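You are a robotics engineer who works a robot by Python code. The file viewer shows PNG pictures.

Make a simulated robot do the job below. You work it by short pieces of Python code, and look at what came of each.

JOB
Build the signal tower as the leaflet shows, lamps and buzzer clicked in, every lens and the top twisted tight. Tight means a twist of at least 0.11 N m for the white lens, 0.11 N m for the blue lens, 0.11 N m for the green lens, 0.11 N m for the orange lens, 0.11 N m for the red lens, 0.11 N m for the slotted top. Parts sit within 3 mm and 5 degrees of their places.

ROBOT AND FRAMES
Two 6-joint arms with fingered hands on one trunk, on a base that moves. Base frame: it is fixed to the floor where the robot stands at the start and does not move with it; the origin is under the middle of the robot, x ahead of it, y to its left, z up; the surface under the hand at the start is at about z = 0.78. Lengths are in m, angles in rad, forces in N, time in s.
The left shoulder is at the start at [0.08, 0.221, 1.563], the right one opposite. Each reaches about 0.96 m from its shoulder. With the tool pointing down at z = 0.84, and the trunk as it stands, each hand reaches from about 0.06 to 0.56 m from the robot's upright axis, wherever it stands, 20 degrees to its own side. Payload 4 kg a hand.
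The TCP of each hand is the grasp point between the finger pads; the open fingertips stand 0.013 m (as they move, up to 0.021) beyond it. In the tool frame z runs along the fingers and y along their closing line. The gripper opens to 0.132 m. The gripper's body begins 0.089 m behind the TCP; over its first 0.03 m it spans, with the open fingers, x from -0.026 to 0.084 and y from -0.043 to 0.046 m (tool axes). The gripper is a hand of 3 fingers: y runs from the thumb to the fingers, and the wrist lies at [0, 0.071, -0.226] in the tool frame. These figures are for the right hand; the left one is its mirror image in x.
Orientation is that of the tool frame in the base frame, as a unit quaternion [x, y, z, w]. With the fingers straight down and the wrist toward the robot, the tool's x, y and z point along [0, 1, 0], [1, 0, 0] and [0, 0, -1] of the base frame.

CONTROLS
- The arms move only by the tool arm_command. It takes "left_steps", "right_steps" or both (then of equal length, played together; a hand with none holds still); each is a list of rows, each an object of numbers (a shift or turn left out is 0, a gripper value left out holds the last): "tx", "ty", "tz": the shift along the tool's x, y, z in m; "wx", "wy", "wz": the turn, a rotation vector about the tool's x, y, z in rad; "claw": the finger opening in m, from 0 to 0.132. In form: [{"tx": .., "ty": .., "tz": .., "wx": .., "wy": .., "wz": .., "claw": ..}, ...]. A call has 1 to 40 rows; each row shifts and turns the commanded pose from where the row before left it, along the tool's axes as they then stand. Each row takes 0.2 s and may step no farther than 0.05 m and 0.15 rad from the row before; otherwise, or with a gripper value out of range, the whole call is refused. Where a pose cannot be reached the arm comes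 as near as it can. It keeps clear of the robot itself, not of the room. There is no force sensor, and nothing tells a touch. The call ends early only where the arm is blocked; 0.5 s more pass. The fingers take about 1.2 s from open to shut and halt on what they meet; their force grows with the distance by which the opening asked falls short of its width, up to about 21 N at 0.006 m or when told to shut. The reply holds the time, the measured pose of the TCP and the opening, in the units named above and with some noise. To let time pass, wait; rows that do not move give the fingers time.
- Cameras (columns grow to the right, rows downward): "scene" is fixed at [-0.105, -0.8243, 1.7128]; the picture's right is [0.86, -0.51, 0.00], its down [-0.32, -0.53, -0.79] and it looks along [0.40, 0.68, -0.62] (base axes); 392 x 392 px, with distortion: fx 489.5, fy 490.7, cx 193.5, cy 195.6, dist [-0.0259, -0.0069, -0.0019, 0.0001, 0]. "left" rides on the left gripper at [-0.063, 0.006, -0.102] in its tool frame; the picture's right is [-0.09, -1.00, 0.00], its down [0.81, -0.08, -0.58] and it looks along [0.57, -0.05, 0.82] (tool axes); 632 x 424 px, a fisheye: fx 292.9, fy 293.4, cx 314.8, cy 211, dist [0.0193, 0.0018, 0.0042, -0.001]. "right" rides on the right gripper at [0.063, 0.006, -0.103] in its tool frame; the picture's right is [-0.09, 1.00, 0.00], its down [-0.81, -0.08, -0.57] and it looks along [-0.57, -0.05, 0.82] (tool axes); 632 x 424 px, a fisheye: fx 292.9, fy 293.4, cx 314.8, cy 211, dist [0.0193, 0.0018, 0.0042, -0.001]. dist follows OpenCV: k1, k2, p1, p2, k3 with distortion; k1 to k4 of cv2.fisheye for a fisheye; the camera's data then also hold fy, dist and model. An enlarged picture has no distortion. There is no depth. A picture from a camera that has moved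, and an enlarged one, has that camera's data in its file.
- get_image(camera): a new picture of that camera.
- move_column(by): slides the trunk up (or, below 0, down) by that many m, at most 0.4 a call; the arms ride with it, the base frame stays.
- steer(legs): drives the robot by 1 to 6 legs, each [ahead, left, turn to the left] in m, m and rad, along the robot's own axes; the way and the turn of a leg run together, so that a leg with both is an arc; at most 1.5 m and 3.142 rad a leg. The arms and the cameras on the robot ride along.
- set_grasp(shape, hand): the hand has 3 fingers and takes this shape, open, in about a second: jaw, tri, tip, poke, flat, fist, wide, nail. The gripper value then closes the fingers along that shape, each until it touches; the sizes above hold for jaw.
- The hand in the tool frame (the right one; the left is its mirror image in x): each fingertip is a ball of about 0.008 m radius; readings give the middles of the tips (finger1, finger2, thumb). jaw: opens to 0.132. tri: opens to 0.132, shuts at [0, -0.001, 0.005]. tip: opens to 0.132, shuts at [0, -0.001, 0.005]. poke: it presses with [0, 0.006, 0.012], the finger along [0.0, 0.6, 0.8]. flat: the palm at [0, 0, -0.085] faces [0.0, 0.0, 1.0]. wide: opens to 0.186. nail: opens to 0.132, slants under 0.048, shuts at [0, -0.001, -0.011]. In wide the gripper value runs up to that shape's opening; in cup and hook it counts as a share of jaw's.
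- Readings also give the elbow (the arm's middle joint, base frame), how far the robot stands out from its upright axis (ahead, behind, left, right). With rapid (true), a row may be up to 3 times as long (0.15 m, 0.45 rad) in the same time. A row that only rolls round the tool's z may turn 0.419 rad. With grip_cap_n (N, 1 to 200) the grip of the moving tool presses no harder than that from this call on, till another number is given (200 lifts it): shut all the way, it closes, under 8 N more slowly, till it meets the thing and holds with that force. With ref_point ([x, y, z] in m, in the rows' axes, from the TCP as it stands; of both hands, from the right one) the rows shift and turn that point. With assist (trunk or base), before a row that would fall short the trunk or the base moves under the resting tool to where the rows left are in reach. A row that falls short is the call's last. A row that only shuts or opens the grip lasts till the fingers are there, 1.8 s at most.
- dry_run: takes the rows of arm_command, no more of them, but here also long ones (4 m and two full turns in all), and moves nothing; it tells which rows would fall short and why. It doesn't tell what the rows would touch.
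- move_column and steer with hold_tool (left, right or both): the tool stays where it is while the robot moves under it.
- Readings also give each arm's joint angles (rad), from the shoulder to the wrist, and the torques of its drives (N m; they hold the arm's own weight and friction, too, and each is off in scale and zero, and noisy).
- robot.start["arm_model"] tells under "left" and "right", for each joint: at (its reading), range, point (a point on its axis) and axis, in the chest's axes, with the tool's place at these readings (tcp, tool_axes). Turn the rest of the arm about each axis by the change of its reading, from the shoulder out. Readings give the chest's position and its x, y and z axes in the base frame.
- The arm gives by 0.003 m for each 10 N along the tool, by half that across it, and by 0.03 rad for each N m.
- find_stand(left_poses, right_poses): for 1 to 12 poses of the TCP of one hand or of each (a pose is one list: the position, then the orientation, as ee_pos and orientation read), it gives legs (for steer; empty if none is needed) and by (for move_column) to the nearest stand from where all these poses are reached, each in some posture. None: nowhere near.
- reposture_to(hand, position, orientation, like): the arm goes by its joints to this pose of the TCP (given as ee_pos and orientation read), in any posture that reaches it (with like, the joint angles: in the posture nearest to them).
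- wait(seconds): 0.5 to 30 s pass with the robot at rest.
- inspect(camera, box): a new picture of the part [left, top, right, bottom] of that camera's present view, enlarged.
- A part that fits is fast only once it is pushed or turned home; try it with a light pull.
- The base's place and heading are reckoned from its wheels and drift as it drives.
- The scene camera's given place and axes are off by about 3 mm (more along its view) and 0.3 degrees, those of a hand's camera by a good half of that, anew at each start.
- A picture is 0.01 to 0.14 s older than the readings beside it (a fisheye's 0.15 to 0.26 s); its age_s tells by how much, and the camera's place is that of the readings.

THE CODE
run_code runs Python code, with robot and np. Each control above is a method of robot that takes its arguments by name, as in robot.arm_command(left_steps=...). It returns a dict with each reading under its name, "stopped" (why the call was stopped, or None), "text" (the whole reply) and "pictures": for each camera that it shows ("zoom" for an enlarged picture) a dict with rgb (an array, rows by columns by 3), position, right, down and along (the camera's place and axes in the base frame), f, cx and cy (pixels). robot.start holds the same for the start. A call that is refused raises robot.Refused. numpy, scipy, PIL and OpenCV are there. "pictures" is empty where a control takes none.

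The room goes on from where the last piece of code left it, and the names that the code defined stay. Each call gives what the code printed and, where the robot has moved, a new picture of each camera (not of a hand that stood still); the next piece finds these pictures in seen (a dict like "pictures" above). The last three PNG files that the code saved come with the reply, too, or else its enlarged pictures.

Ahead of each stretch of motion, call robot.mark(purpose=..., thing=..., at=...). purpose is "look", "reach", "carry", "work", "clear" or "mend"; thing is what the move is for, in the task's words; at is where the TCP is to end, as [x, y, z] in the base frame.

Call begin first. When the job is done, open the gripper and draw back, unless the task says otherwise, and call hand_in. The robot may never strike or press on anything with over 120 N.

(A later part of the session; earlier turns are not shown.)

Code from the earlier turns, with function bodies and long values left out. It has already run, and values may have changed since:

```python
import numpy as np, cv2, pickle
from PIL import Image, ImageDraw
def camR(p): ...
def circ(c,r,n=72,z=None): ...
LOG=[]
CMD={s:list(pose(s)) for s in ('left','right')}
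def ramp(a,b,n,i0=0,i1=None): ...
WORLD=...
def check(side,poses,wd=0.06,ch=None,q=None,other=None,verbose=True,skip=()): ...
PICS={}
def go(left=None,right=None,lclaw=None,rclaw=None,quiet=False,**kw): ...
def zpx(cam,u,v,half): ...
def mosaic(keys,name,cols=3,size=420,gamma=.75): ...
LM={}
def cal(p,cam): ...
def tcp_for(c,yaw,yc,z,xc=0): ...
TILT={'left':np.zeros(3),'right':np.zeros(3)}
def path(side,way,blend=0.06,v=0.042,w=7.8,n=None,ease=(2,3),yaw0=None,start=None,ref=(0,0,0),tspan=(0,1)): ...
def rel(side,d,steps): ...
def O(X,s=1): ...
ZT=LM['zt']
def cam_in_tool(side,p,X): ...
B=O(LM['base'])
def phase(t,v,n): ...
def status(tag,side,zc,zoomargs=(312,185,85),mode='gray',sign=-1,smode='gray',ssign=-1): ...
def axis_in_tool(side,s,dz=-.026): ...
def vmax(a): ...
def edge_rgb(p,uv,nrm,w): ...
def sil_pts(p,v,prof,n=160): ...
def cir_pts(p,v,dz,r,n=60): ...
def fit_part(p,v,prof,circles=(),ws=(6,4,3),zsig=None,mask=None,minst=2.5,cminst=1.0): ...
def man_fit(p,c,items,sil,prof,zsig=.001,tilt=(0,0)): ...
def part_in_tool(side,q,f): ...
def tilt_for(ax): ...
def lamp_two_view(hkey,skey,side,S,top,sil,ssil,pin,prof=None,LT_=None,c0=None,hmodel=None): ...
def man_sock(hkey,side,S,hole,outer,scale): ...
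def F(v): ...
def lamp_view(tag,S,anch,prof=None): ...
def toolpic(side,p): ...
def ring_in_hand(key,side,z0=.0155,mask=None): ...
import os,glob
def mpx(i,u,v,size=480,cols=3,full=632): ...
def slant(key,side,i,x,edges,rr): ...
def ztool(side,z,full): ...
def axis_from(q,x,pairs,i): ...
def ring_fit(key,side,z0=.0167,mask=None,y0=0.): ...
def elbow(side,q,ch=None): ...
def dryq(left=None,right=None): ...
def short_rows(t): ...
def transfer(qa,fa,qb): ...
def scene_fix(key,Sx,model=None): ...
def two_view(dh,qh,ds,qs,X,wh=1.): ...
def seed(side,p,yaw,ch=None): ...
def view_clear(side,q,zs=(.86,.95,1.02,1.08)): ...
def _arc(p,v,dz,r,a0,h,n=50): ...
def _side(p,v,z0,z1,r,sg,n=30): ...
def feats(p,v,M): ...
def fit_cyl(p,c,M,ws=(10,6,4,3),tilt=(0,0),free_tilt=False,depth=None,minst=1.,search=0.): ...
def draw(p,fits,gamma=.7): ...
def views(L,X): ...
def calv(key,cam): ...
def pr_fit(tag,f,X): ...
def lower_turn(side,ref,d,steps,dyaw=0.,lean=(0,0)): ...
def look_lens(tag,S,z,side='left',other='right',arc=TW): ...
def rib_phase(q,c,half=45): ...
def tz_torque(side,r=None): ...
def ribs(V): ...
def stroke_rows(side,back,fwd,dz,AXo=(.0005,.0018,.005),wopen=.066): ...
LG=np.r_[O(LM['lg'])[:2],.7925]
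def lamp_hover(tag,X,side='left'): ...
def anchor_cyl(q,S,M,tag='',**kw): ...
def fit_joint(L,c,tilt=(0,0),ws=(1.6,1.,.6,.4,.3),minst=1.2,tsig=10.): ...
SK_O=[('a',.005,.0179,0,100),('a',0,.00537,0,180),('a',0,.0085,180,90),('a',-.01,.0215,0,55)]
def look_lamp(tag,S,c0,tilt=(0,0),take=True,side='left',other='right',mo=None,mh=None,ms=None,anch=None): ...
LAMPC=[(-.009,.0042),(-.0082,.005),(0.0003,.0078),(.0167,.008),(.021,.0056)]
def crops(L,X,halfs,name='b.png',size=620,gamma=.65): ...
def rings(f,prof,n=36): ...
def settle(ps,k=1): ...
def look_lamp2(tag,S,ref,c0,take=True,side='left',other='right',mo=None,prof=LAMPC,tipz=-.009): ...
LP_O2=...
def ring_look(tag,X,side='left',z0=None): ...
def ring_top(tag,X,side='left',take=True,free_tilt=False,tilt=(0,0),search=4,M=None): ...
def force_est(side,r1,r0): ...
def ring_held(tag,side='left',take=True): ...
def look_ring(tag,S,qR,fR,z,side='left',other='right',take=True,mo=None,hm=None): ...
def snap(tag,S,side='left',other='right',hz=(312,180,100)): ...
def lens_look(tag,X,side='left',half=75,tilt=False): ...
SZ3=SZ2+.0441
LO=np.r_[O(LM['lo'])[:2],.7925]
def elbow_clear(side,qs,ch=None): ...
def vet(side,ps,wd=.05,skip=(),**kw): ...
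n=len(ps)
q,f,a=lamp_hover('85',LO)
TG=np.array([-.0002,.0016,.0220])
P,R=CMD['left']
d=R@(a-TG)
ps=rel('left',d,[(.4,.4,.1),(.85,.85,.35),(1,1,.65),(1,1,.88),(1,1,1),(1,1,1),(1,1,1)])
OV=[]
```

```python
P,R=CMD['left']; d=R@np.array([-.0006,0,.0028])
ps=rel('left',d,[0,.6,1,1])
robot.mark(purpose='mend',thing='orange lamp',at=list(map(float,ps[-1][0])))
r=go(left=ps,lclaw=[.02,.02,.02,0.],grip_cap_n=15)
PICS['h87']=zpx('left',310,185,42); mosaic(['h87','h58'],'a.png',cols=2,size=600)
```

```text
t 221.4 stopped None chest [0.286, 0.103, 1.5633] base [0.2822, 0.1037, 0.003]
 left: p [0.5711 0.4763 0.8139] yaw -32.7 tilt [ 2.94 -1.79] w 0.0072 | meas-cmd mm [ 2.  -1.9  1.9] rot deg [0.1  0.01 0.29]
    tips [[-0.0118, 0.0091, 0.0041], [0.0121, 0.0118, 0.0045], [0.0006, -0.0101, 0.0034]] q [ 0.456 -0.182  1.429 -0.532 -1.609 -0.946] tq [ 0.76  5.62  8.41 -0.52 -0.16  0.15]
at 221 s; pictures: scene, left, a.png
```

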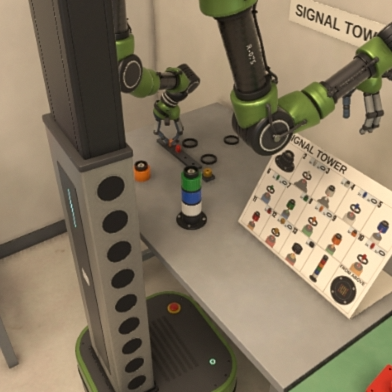

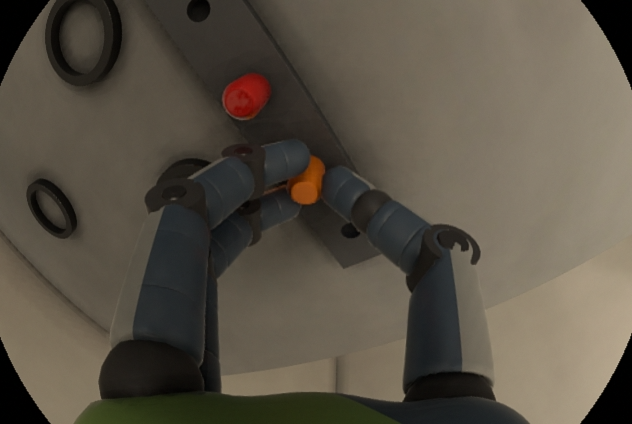

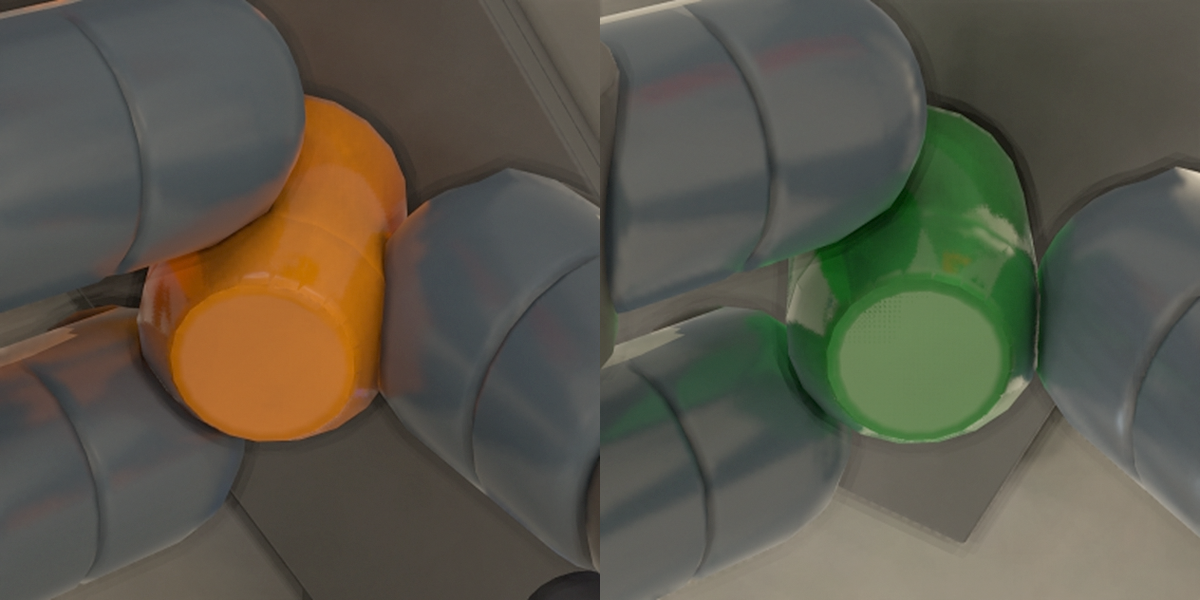

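```python
S=np.r_[B[:2],SZ3]; REFP=np.array([.0008,.002,.0205]); P,R=CMD['left']; c0=P+R@REFP; A=S+[-.002,.0028,-.002]
for YT in (-165,-170,-175):
    way=[(c0[0],c0[1],c0[2]+.05,-35),(.582,.34,.885,-92),(.52,.21,SZ3+.028,-148),(A[0],A[1],A[2]+.032,YT),(A[0],A[1],A[2]+.022,YT)]
    ps=settle(path('left',way,blend=[.025,.08,.06,.01],ref=REFP,ease=(3,4),w=8.3))
    ok=vet('left',ps,wd=.01,skip=('lo',))
    if ok: break
print([np.round((p+R@REFP-c0)*1000).tolist() for p,R in ps[:5]],[np.round((p+R@REFP-A)*1000).tolist() for p,R in ps[-7:]])
if ok:
    robot.mark(purpose='carry',thing='orange lamp',at=list(map(float,ps[-1][0])))
    r=go(left=ps,grip_cap_n=15); WORLD['cyl'].pop('lo',None)
    W0=look_lamp('88',S,S+[0,0,.022])
    cv=rings(W0['f'],LAMPC)+[circ(S,.00537,30)]
    crops([(W0['qh'],cv),(W0['qs'],cv),(W0['qo'],cv)],S+[0,0,.022],[.02,.03,.03])
```

```text
left: n=23 ikerr 0.0000 margin 0.205 (5, 20) maxdq 0.20 qend [-1.47 -0.43  2.15 -0.64 -1.79 -1.53] {'lr': (0.013, 'finger', 0), 'tower': (0.02, 'finger', 22)}
   elbow (0.038, 6) dry True 
[[0.0, 0.0, 7.0], [0.0, -0.0, 27.0], [1.0, -9.0, 53.0], [2.0, -28.0, 59.0], [3.0, -47.0, 65.0]] [[73.0, 86.0, 28.0], [48.0, 55.0, 31.0], [25.0, 29.0, 31.0], [9.0, 10.0, 32.0], [0.0, 0.0, 27.0], [0.0, 0.0, 22.0], [0.0, 0.0, 22.0]]
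t 226.6 stopped None chest [0.2855, 0.1025, 1.5633] base [0.2822, 0.1037, 0.003]
 left: p [0.4422 0.114  0.9905] yaw -164.6 tilt [-3.63 -0.98] w 0.0071 | meas-cmd mm [ 3.3 -1.1 -1.2] rot deg [-0.05  0.25  0.37]
    tips [[-0.0118, 0.0091, 0.0041], [0.0121, 0.0118, 0.0045], [0.0006, -0.0101, 0.0034]] q [-1.461 -0.421  2.147 -0.644 -1.794 -1.534] tq [ 1.03  0.56  9.71 -0.57 -0.03  0.1 ]
  anchor hand [ 2.99  3.25 -1.21] lean [0. 0.] q 0.112 n 95 inl 0.43
  anchor scene [ 1.03 -0.64 -0.04] lean [0. 0.] q 0.117 n 188 inl 0.83
  anchor other [ 0.77  0.57 -0.78] lean [0. 0.] q 0.076 n 198 inl 0.93
views mm [-0.62  0.6  21.74] miss [1.43, 0.17, 2.89]
  lamp [ 0.16  1.71 21.17] lean [-0.9 -0.8] q 0.060 n 59 inl 0.88
  tip [ 0.31  1.84 12.17] in tool [array([-2.1, -0.3, 19.9]), array([  0.4,   4.8, -57.1])]
crop (72, 40, 610, 578) 1.152
crop (140, 104, 276, 240) 4.559
crop (217, 216, 425, 424) 2.981
at 227 s; pictures: scene, left, a.png, b.png
```

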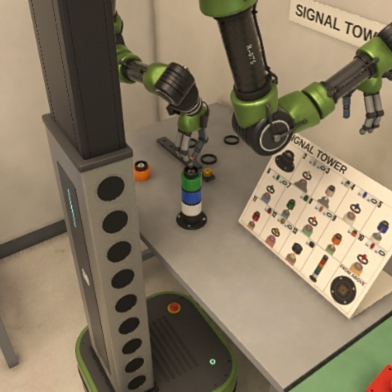

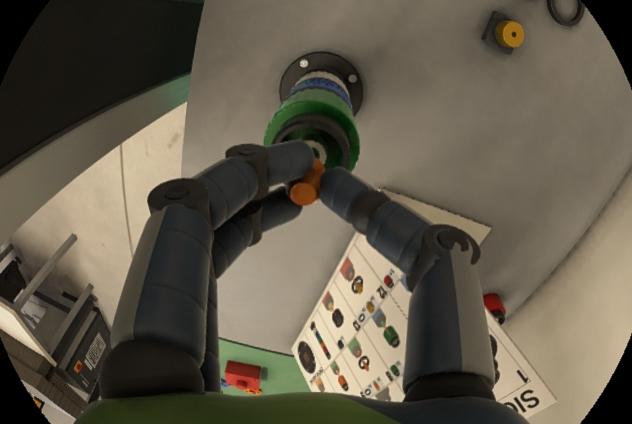

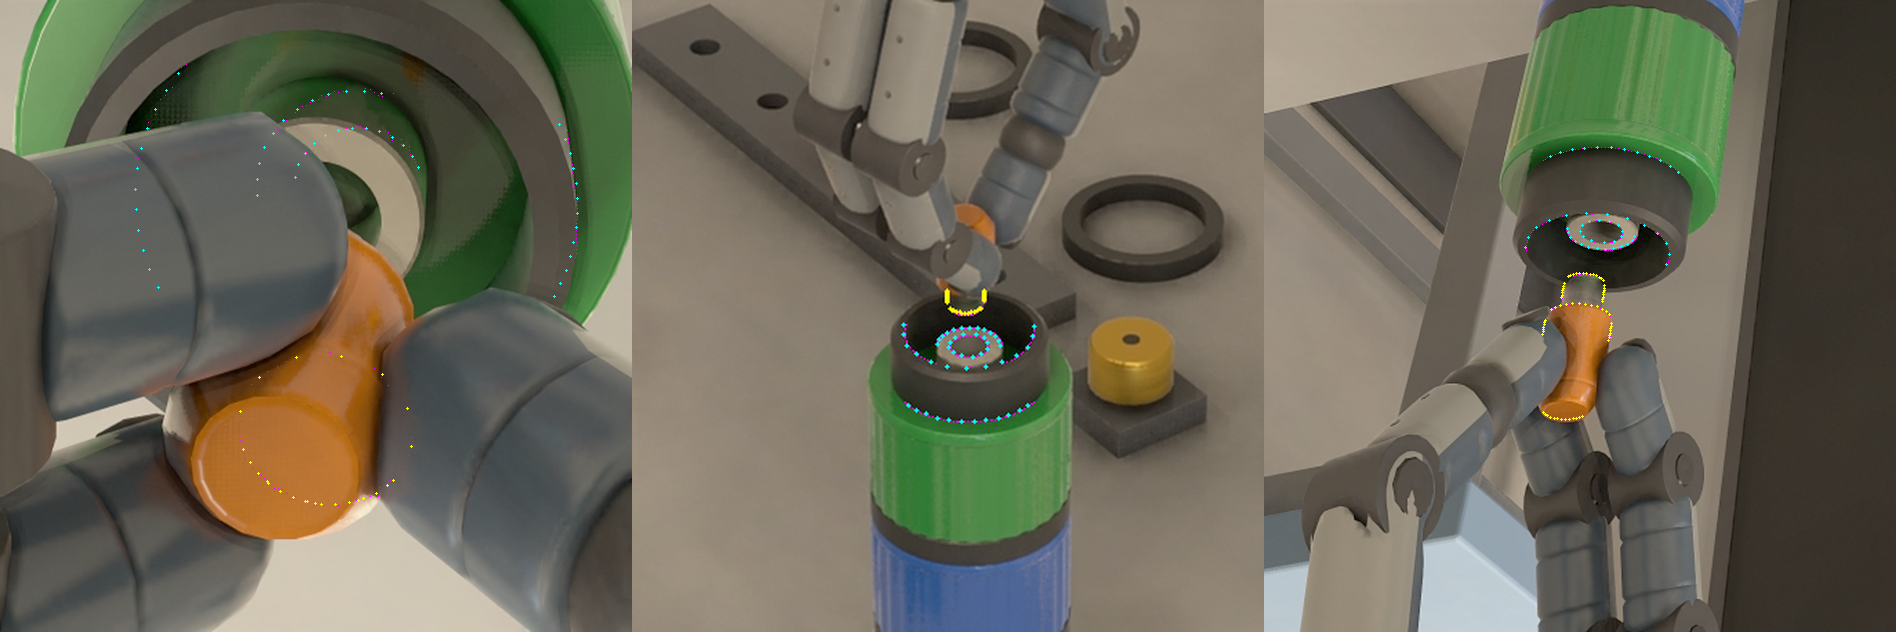

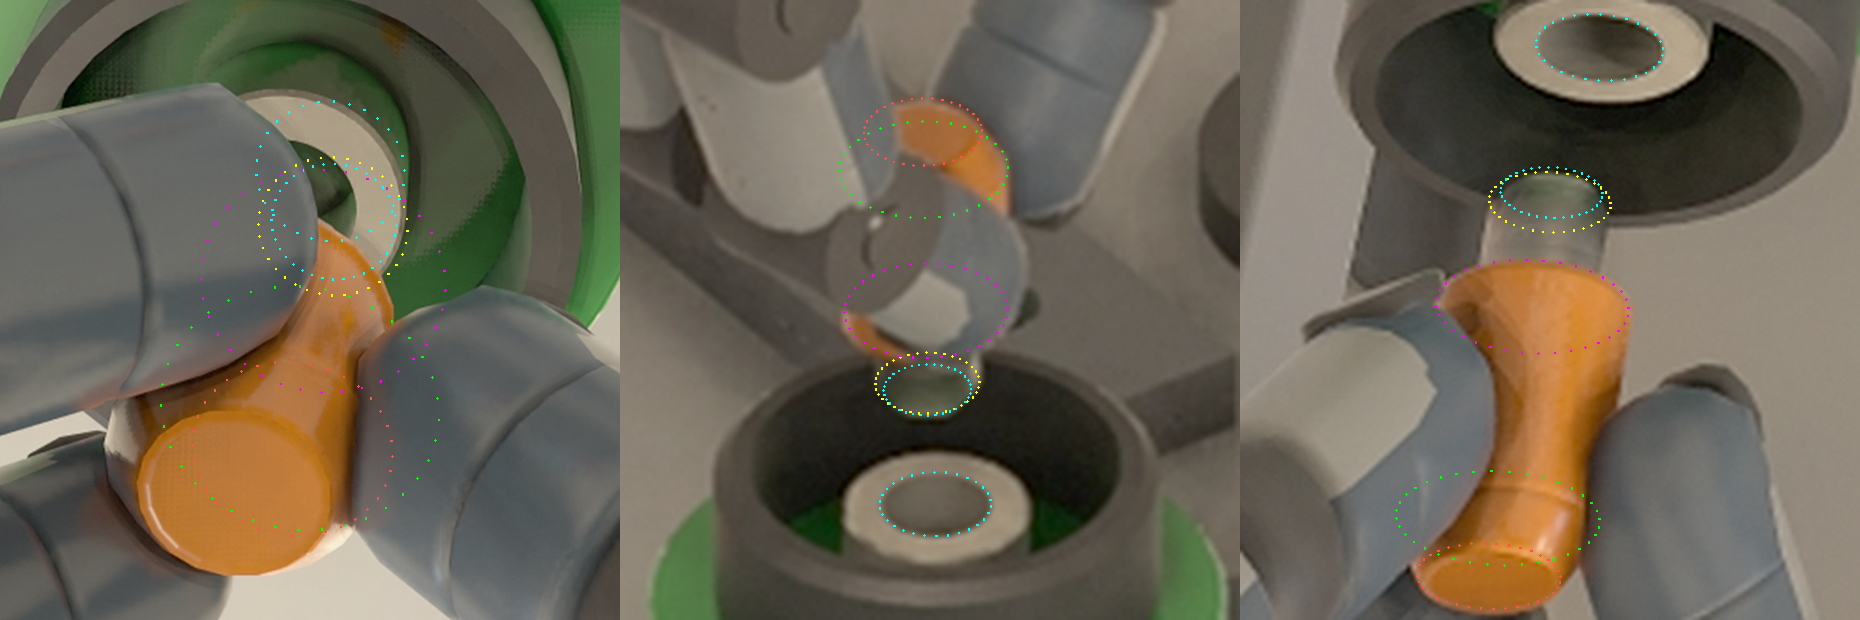

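```python
SK_H3=[('a',.005,.0179,-10,65),('a',0,.00537,-55,40),('a',0,.0088,-55,45)]
W0=look_lamp('88',S,S+[0,.0017,.0212],take=False,anch=(SK_H3,SK_O,SK_O)); os.remove('a.png')
cv=rings(W0['f'],LAMPC)+[circ(S,.00537,30)]
crops([(W0['qh'],cv),(W0['qs'],cv),(W0['qo'],cv)],S+[0,0,.022],[.02,.03,.03])
```

```text
anchor hand [ 0.66 -0.18  0.13] lean [0. 0.] q 0.038 n 135 inl 0.87
  anchor scene [ 1.03 -0.64 -0.04] lean [0. 0.] q 0.117 n 188 inl 0.83
  anchor other [ 0.77  0.57 -0.78] lean [0. 0.] q 0.076 n 198 inl 0.93
views mm [ 0.02  1.74 21.08] miss [0.13, 0.3, 0.12]
  lamp [ 0.14  1.78 21.07] lean [-0.9  0.1] q 0.070 n 88 inl 0.96
  tip [ 0.27  1.77 12.07] in tool [array([ 0.5,  3. , 18.9]), array([ -0.4,   4.5, -57.1])]
crop (26, 77, 562, 613) 1.157
crop (140, 104, 276, 240) 4.559
crop (217, 216, 425, 424) 2.981
at 227 s; pictures: b.png
```

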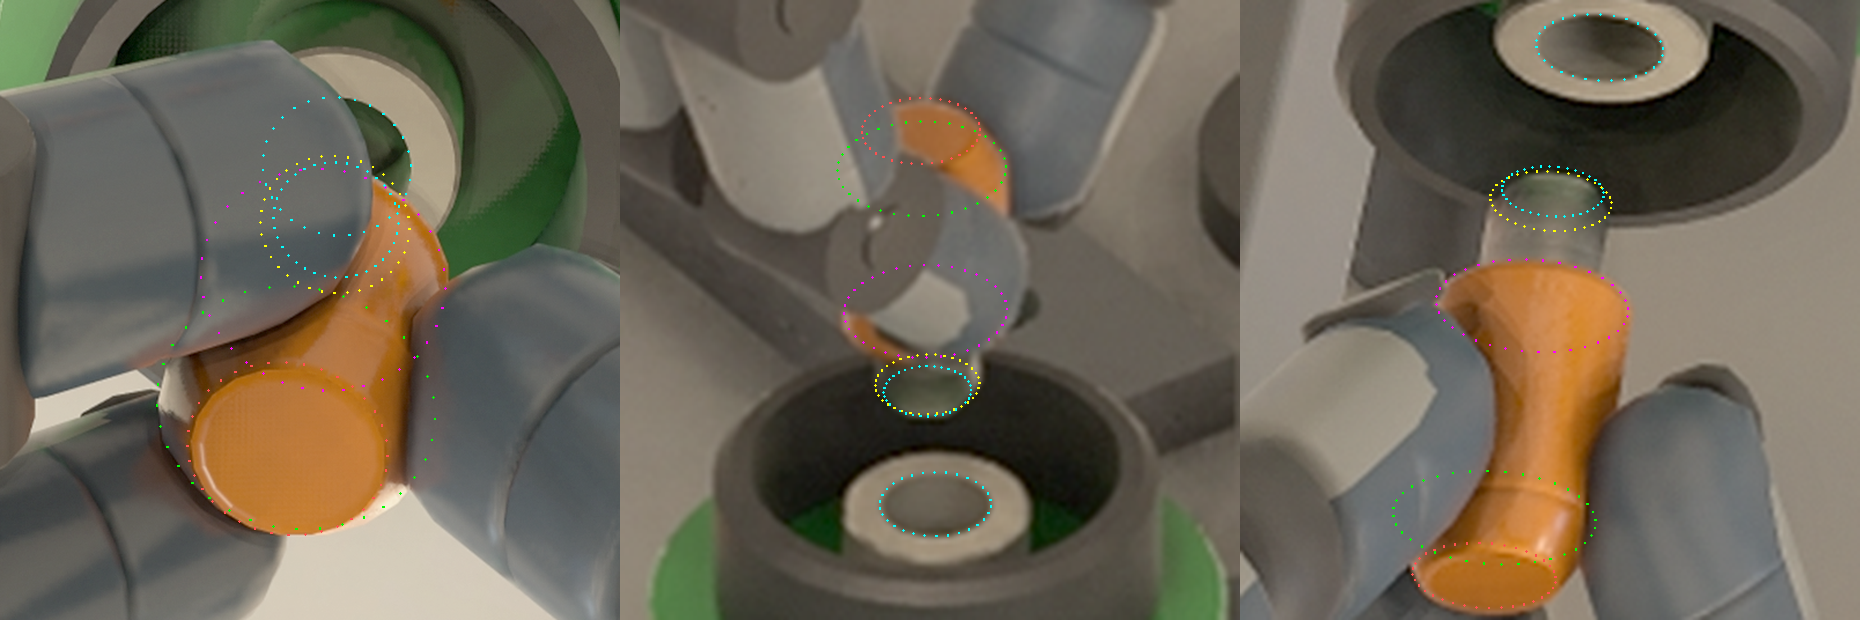

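```python
REFT=W0['ref'].copy(); e=W0['tip']-S; ln=-np.degrees(W0['f']['tilt'])
ps=settle(lower_turn('left',REFT,[-e[0],-e[1],.002-e[2]],[(.5,.5,.25),(.9,.9,.6),(1,1,.88),(1,1,1)],lean=ln))
robot.mark(purpose='carry',thing='orange lamp',at=list(map(float,ps[-1][0])))
r=go(left=ps,grip_cap_n=15)
W=look_lamp2('89',S,W0,S+[0,0,.011])
```

```text
t 227.8 stopped None chest [0.2855, 0.1027, 1.5633] base [0.2822, 0.1037, 0.003]
 left: p [0.4439 0.1111 0.9826] yaw -164.5 tilt [-4.24 -0.66] w 0.0071 | meas-cmd mm [ 4.9 -2.2  1.1] rot deg [0.22 0.01 0.44]
    tips [[-0.0118, 0.0091, 0.0041], [0.0121, 0.0118, 0.0045], [0.0006, -0.0101, 0.0034]] q [-1.45  -0.412  2.115 -0.632 -1.773 -1.531] tq [ 0.72  1.18  9.2  -0.47  0.    0.14]
  anchor hand [ 0.47 -0.83  0.41] lean [0. 0.] q 0.050 n 60 inl 0.60
  anchor scene [ 1.04 -0.67 -0.06] lean [0. 0.] q 0.010 n 86 inl 0.86
  anchor other [ 0.82  0.7  -0.74] lean [0. 0.] q 0.068 n 98 inl 0.95
  carried over [ 0.09 -1.17 11.29] lean [-0.3 -0. ] q 0.000 n 0 inl 0.00
  other [-0.85 -0.25 12.24] lean [-0.3 -0. ] q 0.158 n 253 inl 0.50
views mm [-0.09 -0.6  12.64] miss [0.06, 0.11]
  tip [-0.04 -0.6   3.64] in tool [-0.1  3.1 17.5]
crop (32, 50, 574, 592) 1.144
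crop (141, 123, 277, 259) 4.559
crop (227, 178, 433, 384) 3.01
at 228 s; pictures: scene, left, b.png
```

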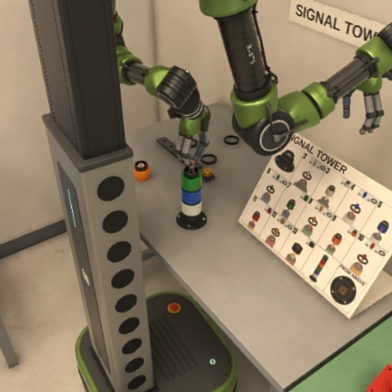

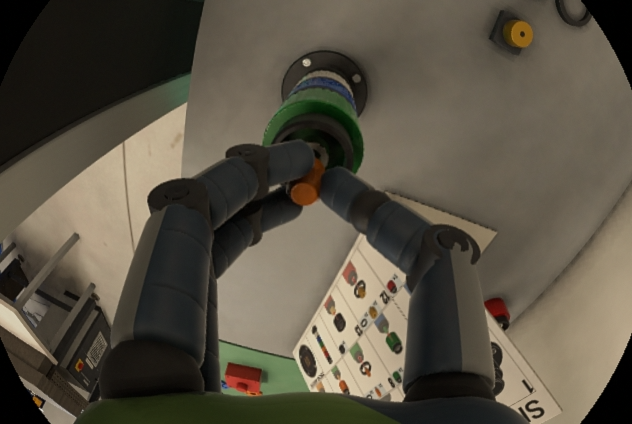

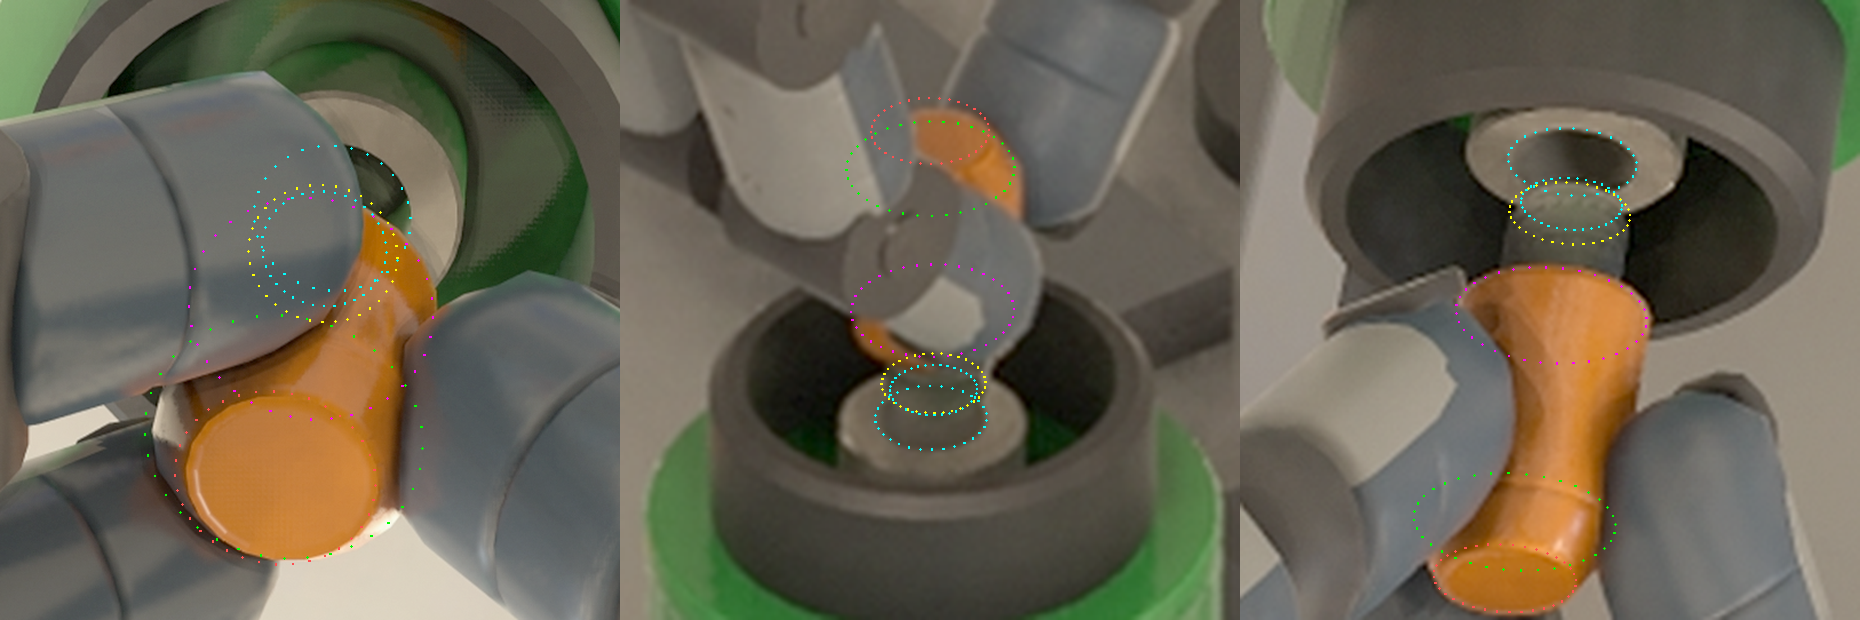

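```python
def seat_part(tagn,S,W0,thing,first,zin=.0045,mo=LP_O2,prof=LAMPC,cap=15):
    ps=settle(rel('left',first,[(1,1,.1),(1,1,.35),(1,1,.7),(1,1,1)]))
    robot.mark(purpose='carry',thing=thing,at=list(map(float,ps[-1][0])))
    go(left=ps,grip_cap_n=cap); W=look_lamp2(str(tagn),S,W0,S+[0,0,zin],mo=mo,prof=prof); z=W['f']['c'][2]-S[2]
    if not (z<.0062 and np.hypot(*(W['f']['c']-S)[:2])<.0012): print('NOT IN'); return W
    Image.open('b.png').save('a.png')
    ps=settle(rel('left',[0,0,-(z-.0004+.0064)],[.25,.5,.75,1]),2)
    robot.mark(purpose='work',thing=thing,at=list(map(float,ps[-1][0])))
    go(left=ps,grip_cap_n=20); W=look_lamp2(str(tagn+1),S,W0,S+[0,0,.0005],mo=mo,prof=prof); z=W['f']['c'][2]-S[2]
    Image.open('b.png').save('c.png')
    if z>.0009: print('NOT HOME'); return W
    ps=settle(rel('left',[0,0,.0088],[.4,.75,1]),1)
    robot.mark(purpose='work',thing=thing,at=list(map(float,ps[-1][0])))
    go(left=ps,grip_cap_n=5); W=look_lamp2(str(tagn+2),S,W0,S+[0,0,.001],mo=mo,prof=prof); return W
W=seat_part(90,S,W0,'orange lamp',[-.0001,.0006,-.0078])
```

```text
t 229.2 stopped None chest [0.2856, 0.1029, 1.5633] base [0.2822, 0.1037, 0.003]
 left: p [0.4428 0.1118 0.9746] yaw -164.5 tilt [-4.26 -0.5 ] w 0.0073 | meas-cmd mm [ 3.9 -2.1  0.9] rot deg [0.38 0.03 0.43]
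    tips [[-0.0118, 0.0091, 0.0041], [0.0121, 0.0118, 0.0045], [0.0006, -0.0101, 0.0034]] q [-1.45  -0.412  2.096 -0.63  -1.758 -1.518] tq [ 0.55  2.18  9.01 -0.45  0.1   0.24]
  anchor hand [ 2.18 -0.73  0.49] lean [0. 0.] q 0.019 n 66 inl 0.66
  anchor scene [ 1.05 -0.71 -0.1 ] lean [0. 0.] q 0.007 n 92 inl 0.86
  anchor other [ 0.79  0.64 -0.75] lean [0. 0.] q 0.068 n 97 inl 0.94
  carried over [-0.23 -0.65  5.56] lean [-0.5 -0.2] q 0.000 n 0 inl 0.00
  other [-0.54 -0.53  4.94] lean [-0.5 -0.2] q 0.253 n 201 inl 0.55
views mm [-0.16 -0.77  5.19] miss [0.03, 0.06]
  tip [-0.08 -0.74 -3.81] in tool [ 0.6  2.9 19.3]
crop (38, 51, 574, 587) 1.157
crop (141, 137, 277, 273) 4.559
crop (234, 148, 440, 354) 3.01
t 230.4 stopped None chest [0.2833, 0.1026, 1.5635] base [0.2822, 0.1037, 0.003]
 left: p [0.4427 0.1122 0.969 ] yaw -164.6 tilt [-4.13 -0.88] w 0.0079 | meas-cmd mm [ 3.8 -1.7  6.4] rot deg [-0.01 -0.1   0.36]
    tips [[-0.0121, 0.0086, 0.0041], [0.0121, 0.0114, 0.0043], [0.0006, -0.0101, 0.0034]] q [-1.449 -0.414  2.079 -0.628 -1.738 -1.506] tq [ 0.81 -1.9   3.52  0.81  0.57  0.55]
  anchor hand [ 0.68 -0.31  0.21] lean [0. 0.] q 0.021 n 78 inl 0.78
  anchor scene [ 0.99 -0.69 -0.13] lean [0. 0.] q 0.002 n 86 inl 0.83
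  anchor other [ 0.81  0.48 -0.93] lean [0. 0.] q 0.063 n 81 inl 0.73
  carried over [-0.05 -0.04 -0.94] lean [-0.3  0. ] q 0.000 n 0 inl 0.00
  other [ 0.05 -0.23  0.21] lean [-0.3  0. ] q 0.157 n 190 inl 0.63
views mm [-0.3   0.12 -0.1 ] miss [0.15, 0.3]
  tip [-0.24  0.11 -9.1 ] in tool [ 0.3  3.2 18.1]
crop (31, 52, 571, 592) 1.148
crop (140, 146, 276, 282) 4.559
crop (237, 128, 441, 332) 3.039
t 231.4 stopped None chest [0.2848, 0.1011, 1.5627] base [0.2822, 0.1037, 0.003]
 left: p [0.4423 0.1118 0.9709] yaw -164.6 tilt [-4.08 -0.63] w 0.0063 | meas-cmd mm [ 3.4 -2.1 -0.5] rot deg [ 0.24 -0.15  0.35]
    tips [[-0.0114, 0.0094, 0.0049], [0.0124, 0.0114, 0.0041], [-0.0004, -0.0123, 0.0043]] q [-1.452 -0.415  2.086 -0.628 -1.749 -1.51 ] tq [ 0.5   2.31 11.15 -0.58  0.04  0.29]
  anchor hand [ 1.47 -0.81  0.52] lean [0. 0.] q 0.039 n 70 inl 0.70
  anchor scene [ 1.01 -0.66 -0.08] lean [0. 0.] q 0.009 n 90 inl 0.86
  anchor other [ 0.75  0.1  -1.16] lean [0. 0.] q 0.064 n 86 inl 0.77
  carried over [-0.41 -0.14 -0.24] lean [-0.4 -0.2] q 0.000 n 0 inl 0.00
  other [ 0.29 -0.22  0.32] lean [-0.4 -0.2] q 0.074 n 179 inl 0.64
views mm [-0.37  0.07 -0.03] miss [0.06, 0.12]
  tip [-0.3   0.1  -9.03] in tool [ 0.3  2.9 18.7]
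crop (37, 50, 575, 588) 1.152
crop (139, 146, 275, 282) 4.559
crop (236, 130, 440, 334) 3.039
at 231 s; pictures: scene, left, a.png, c.png, b.png
```

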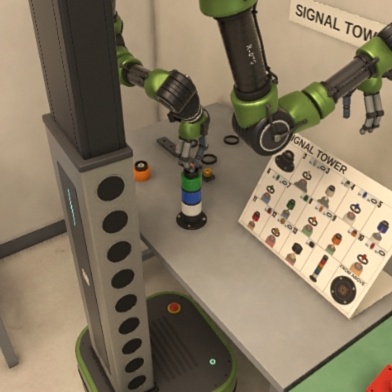

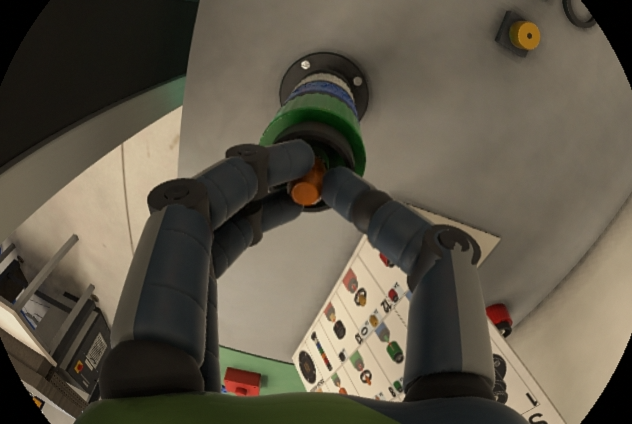

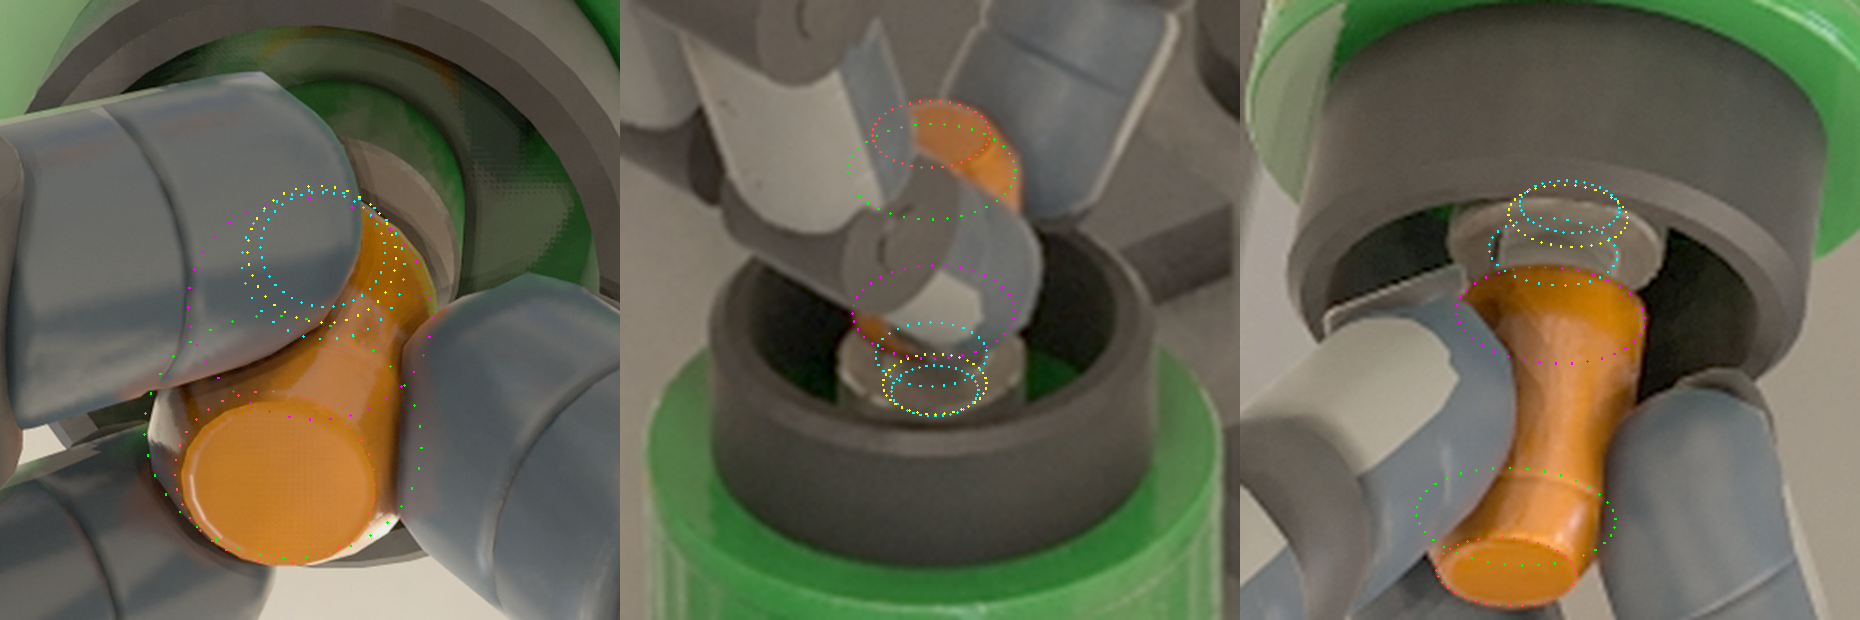

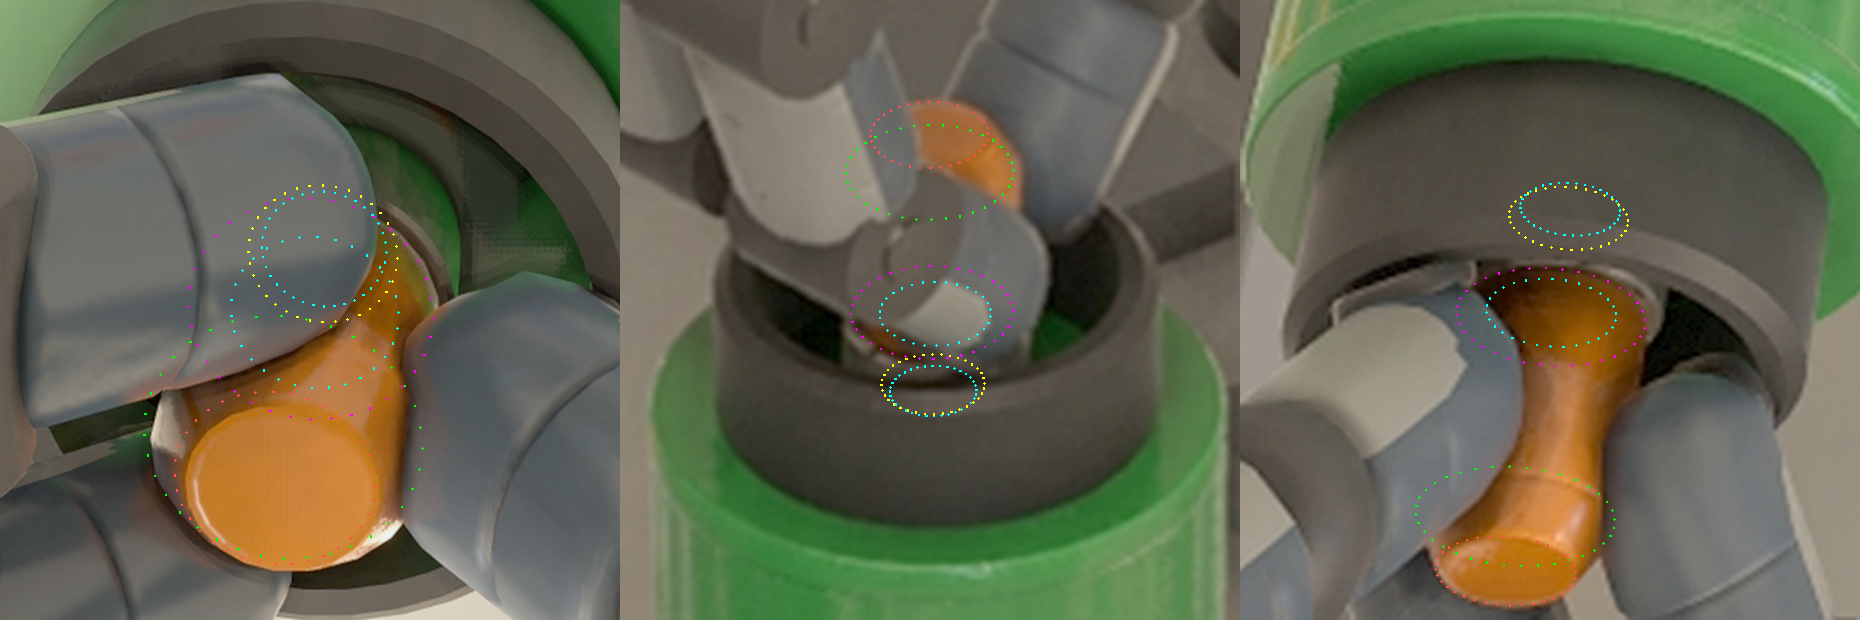

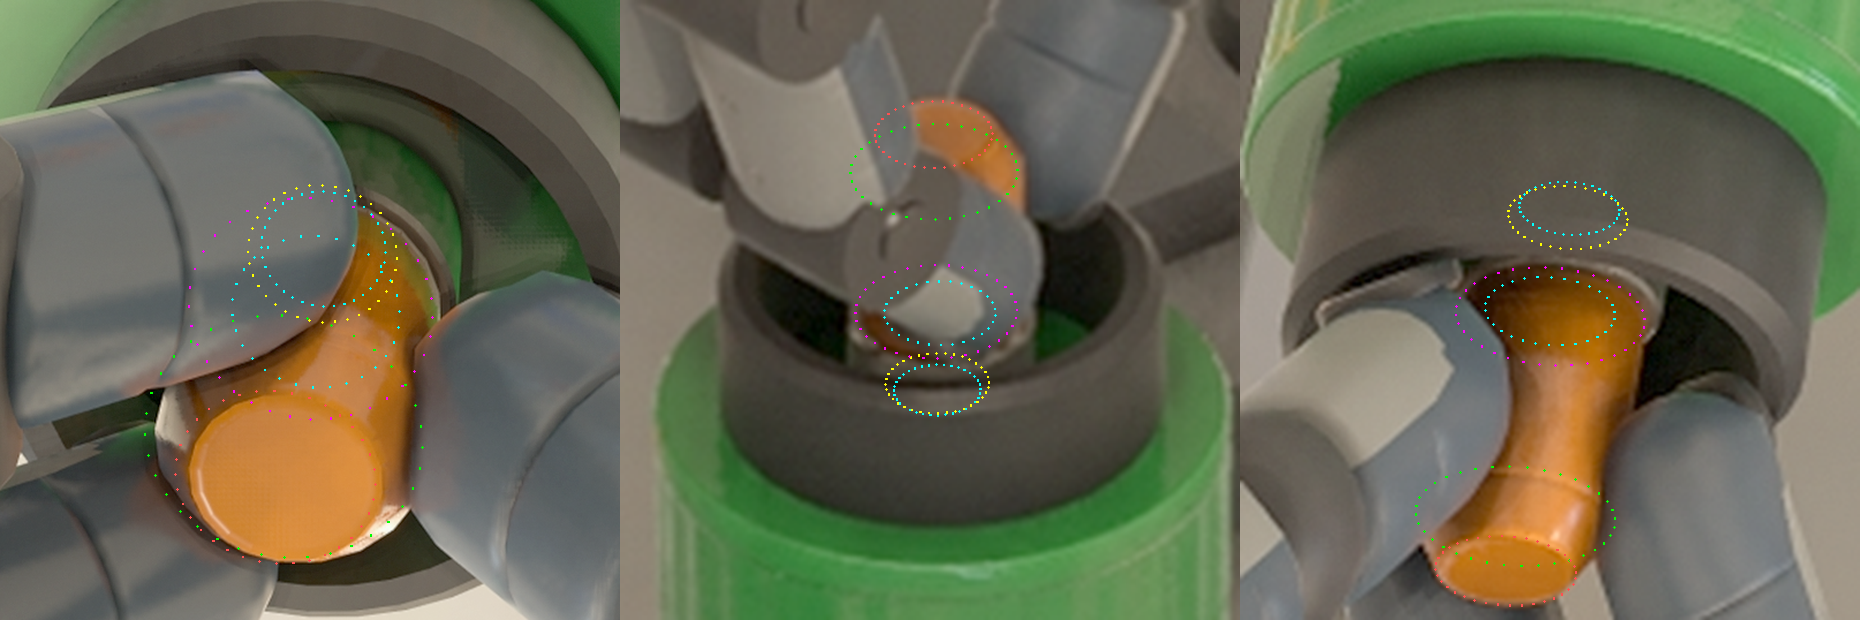

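```python
WORLD['tower'][2]=SZ3+.021
WORLD['cyl']['bar1']=(.5835,.338,.7925,.02); WORLD['cyl']['bar2']=(.581,.375,.7925,.018); WORLD['cyl']['bar3']=(.578,.42,.7925,.018); WORLD['cyl']['bar4']=(.575,.46,.7925,.018); WORLD['cyl']['bar5']=(.572,.50,.7925,.018)
P,R=CMD['left']; TILT['left']=np.radians([-2.4,0,0]); RX=np.r_[O(LM['r2'])[:2],ZT]; A=RX+[-.002,.002,0]; YR=-112
ps=[(P+[0,0,.002],R),(P+[0,0,.008],R)]; sv=CMD['left']
ps=ps+settle(path('left',[(P[0]+.002,P[1]+.002,SZ3+.021+.036,-165),(.54,.21,SZ3+.021+.02,-150),(.635,.325,.87,-120),tcp_for(A,YR,.001,ZT+.040)],blend=[.012,.07,.04],ease=(1,4),start=ps[-1]))
n=len(ps); ok=vet('left',ps,wd=.066); check('left',[(ps[-1][0]-[0,0,.024],ps[-1][1])],wd=.066,q=seed('left',ps[-1][0],YR)[0])
print([np.round((p-S)*1000).tolist() for p,R in ps[:8]])
if ok:
    robot.mark(purpose='reach',thing='ring',at=list(map(float,ps[-1][0])))
    r=go(left=ps,lclaw=[.018]*2+[.024]*2+ramp(.024,.066,n-4,0,5))
    q,f,a,ax=ring_top('93',RX,search=6)
```

```text
left: n=16 ikerr 0.0000 margin 0.210 (5, 2) maxdq 0.19 qend [-0.1  -0.23  1.49 -0.69 -1.15 -1.59] {'buz': (0.036, 'finger', 12), 'bar1': (0.023, 'finger', 15), 'bar2': (0.048, 'finger', 14), 'tower': (0.004, 'finger', 0)}
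   elbow (0.069, 10) dry True 
left: n=1 ikerr 0.0000 margin 0.915 (5, 0) maxdq 0.10 qend [-0.1  -0.2   1.38 -0.72 -1.09 -1.54] {'buz': (0.033, 'finger', 0), 'bar1': (0.014, 'finger', 0), 'bar2': (0.044, 'finger', 0)}
[[1.0, 3.0, 22.0], [1.0, 3.0, 28.0], [2.0, 5.0, 47.0], [27.0, 28.0, 53.0], [55.0, 55.0, 49.0], [83.0, 82.0, 41.0], [108.0, 108.0, 27.0], [129.0, 132.0, 6.0]]
t 234.8 stopped None chest [0.2851, 0.101, 1.5629] base [0.2822, 0.1037, 0.003]
 left: p [0.6498 0.3498 0.82  ] yaw -111.7 tilt [-0.97 -2.03] w 0.0662 | meas-cmd mm [2.5 0.1 1.4] rot deg [0.2  0.09 0.32]
    tips [[-0.0123, 0.0409, 0.0056], [0.0116, 0.0416, 0.0049], [-0.0002, -0.0424, 0.0044]] q [-0.112 -0.234  1.491 -0.698 -1.166 -1.578] tq [ 0.39  4.89  8.24 -0.69  0.    0.22]
  ring [ 1.74  0.43 -0.6 ] lean [0. 0.] q 0.031 n 169 inl 0.96
  in tool [ 1.85 -0.05 41.97] [-0.2  2.2]
at 235 s; pictures: scene, left, a.png
```

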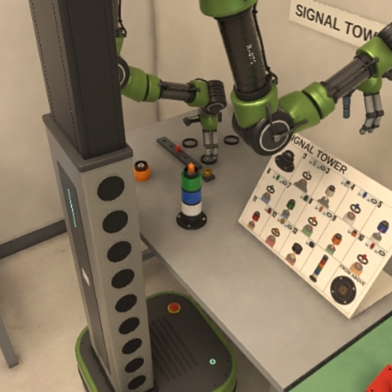

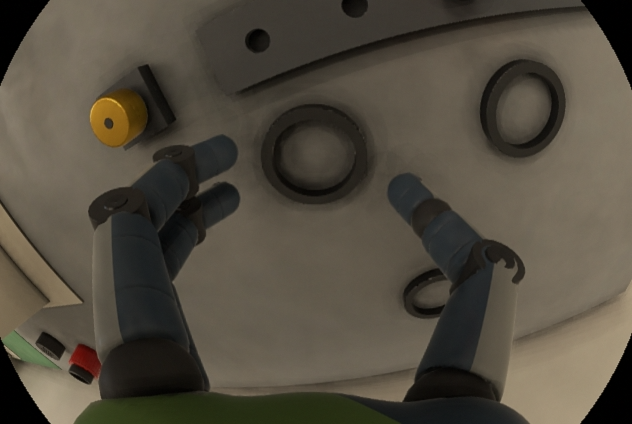

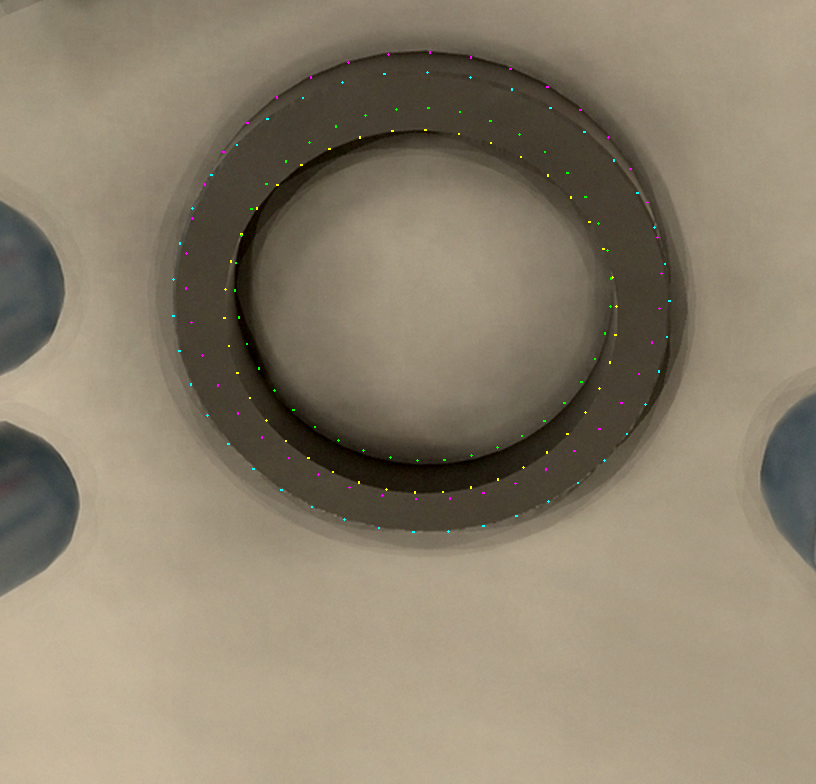

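```python
RX=f['c'].copy(); R=CMD['left'][1]; d=R@(a-np.array([0,.0008,.0160])); print(d)
ps=settle(rel('left',d,[(.45,.45,.2),(.9,.9,.5),(1,1,.76),(1,1,.93),(1,1,1)]))
robot.mark(purpose='reach',thing='ring',at=list(map(float,ps[-1][0])))
r=go(left=ps); force_est('left',LOG[-1],LOG[-2])
q,f,a,ax=ring_top('94',RX)
```

```text
[ 0.0016 -0.0009 -0.026 ]
t 236.2 stopped None chest [0.2832, 0.1008, 1.5634] base [0.2822, 0.1037, 0.003]
 left: p [0.6523 0.3481 0.7951] yaw -111.7 tilt [-0.77 -1.6 ] w 0.066 | meas-cmd mm [ 3.4 -0.7  2.5] rot deg [ 0.63 -0.11  0.32]
    tips [[-0.0123, 0.0409, 0.0056], [0.0116, 0.0416, 0.0049], [-0.0002, -0.0424, 0.0044]] q [-0.12  -0.197  1.379 -0.728 -1.115 -1.515] tq [ 0.05  5.14  6.39 -0.02  0.2   0.28]
dtau [-0.34  0.25 -1.85  0.67  0.2   0.06] per 1 N up [-0.001 -0.283 -0.318  0.057  0.004  0.   ]
  ring [-1.4  -0.94 -0.22] lean [0. 0.] q 0.042 n 176 inl 1.00
  in tool [-1.01  1.81 16.96] [-0.1  1.9]
at 236 s; pictures: scene, left, a.png
```

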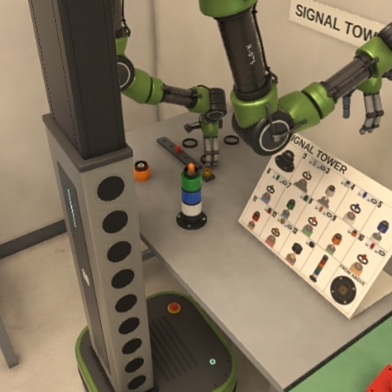

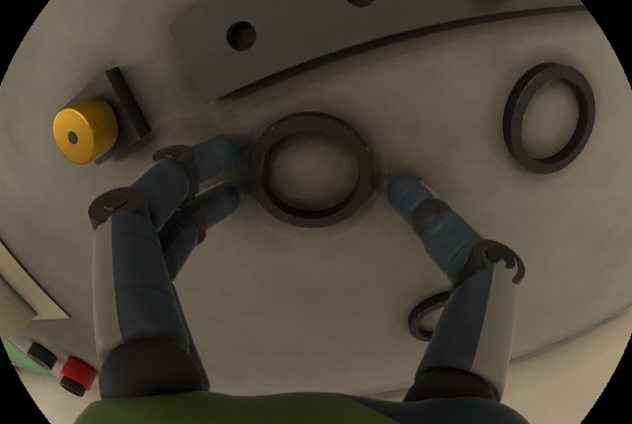

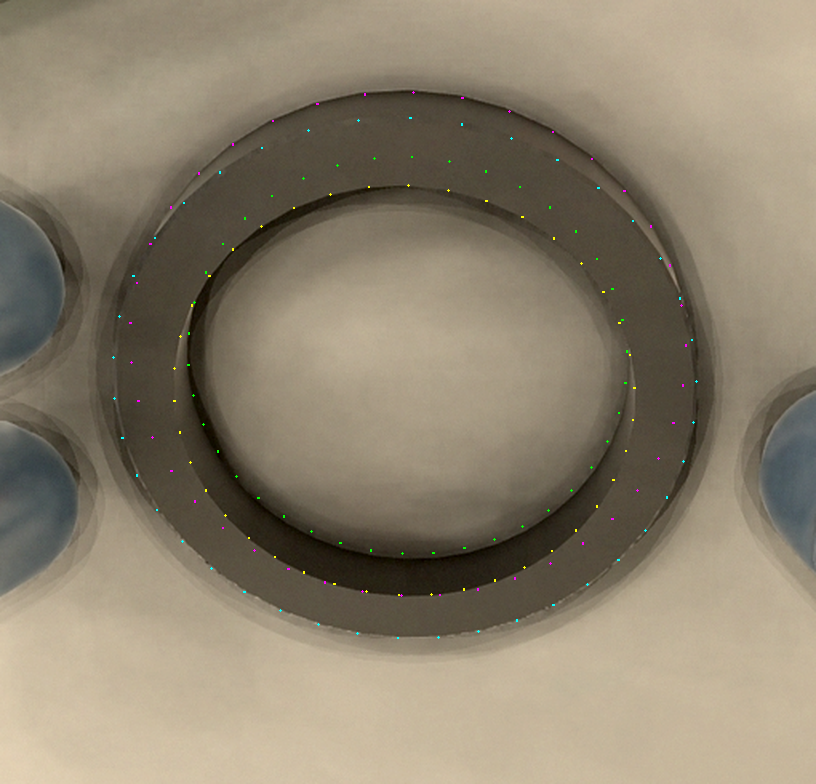

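```python
def ring_lift(tag):
    P,R=CMD['left']
    ps=[(P,R)]+rel('left',[0,0,.018],np.array([1,2.2,3.4,4.7,6.2,8,10.5,14,17,18,18])/18)
    robot.mark(purpose='carry',thing='ring',at=list(map(float,ps[-1][0])))
    r=go(left=ps,lclaw=[0.]*len(ps),grip_cap_n=4.5)
    T=np.array(r['left_fingertips'])*1000; print('dy',T[:2,1].mean()-T[2,1])
    return ring_held(tag)
qR,fR,a,ax=ring_lift('95')
```

```text
t 239.8 stopped None chest [0.2836, 0.1019, 1.5638] base [0.2822, 0.1037, 0.003]
 left: p [0.6518 0.3477 0.8125] yaw -111.7 tilt [-0.97 -2.03] w 0.046 | meas-cmd mm [ 2.9 -1.1  1.9] rot deg [0.2  0.09 0.32]
    tips [[-0.0123, 0.0242, 0.0051], [0.0124, 0.024, 0.0049], [-0.0001, -0.038, 0.004]] q [-0.12  -0.22   1.456 -0.705 -1.154 -1.555] tq [ 0.71  4.96  8.78 -0.64 -0.06  0.03]
dy 62.1
   [-1.73 -4.13 17.47] [1.  5.1] q 0.044 inl 1.07
   [-1.74 -4.13 17.47] [1.  5.1] q 0.046 inl 1.07
   [-1.74 -4.13 17.46] [1.  5.1] q 0.046 inl 1.07
at 240 s; pictures: scene, left, a.png
```

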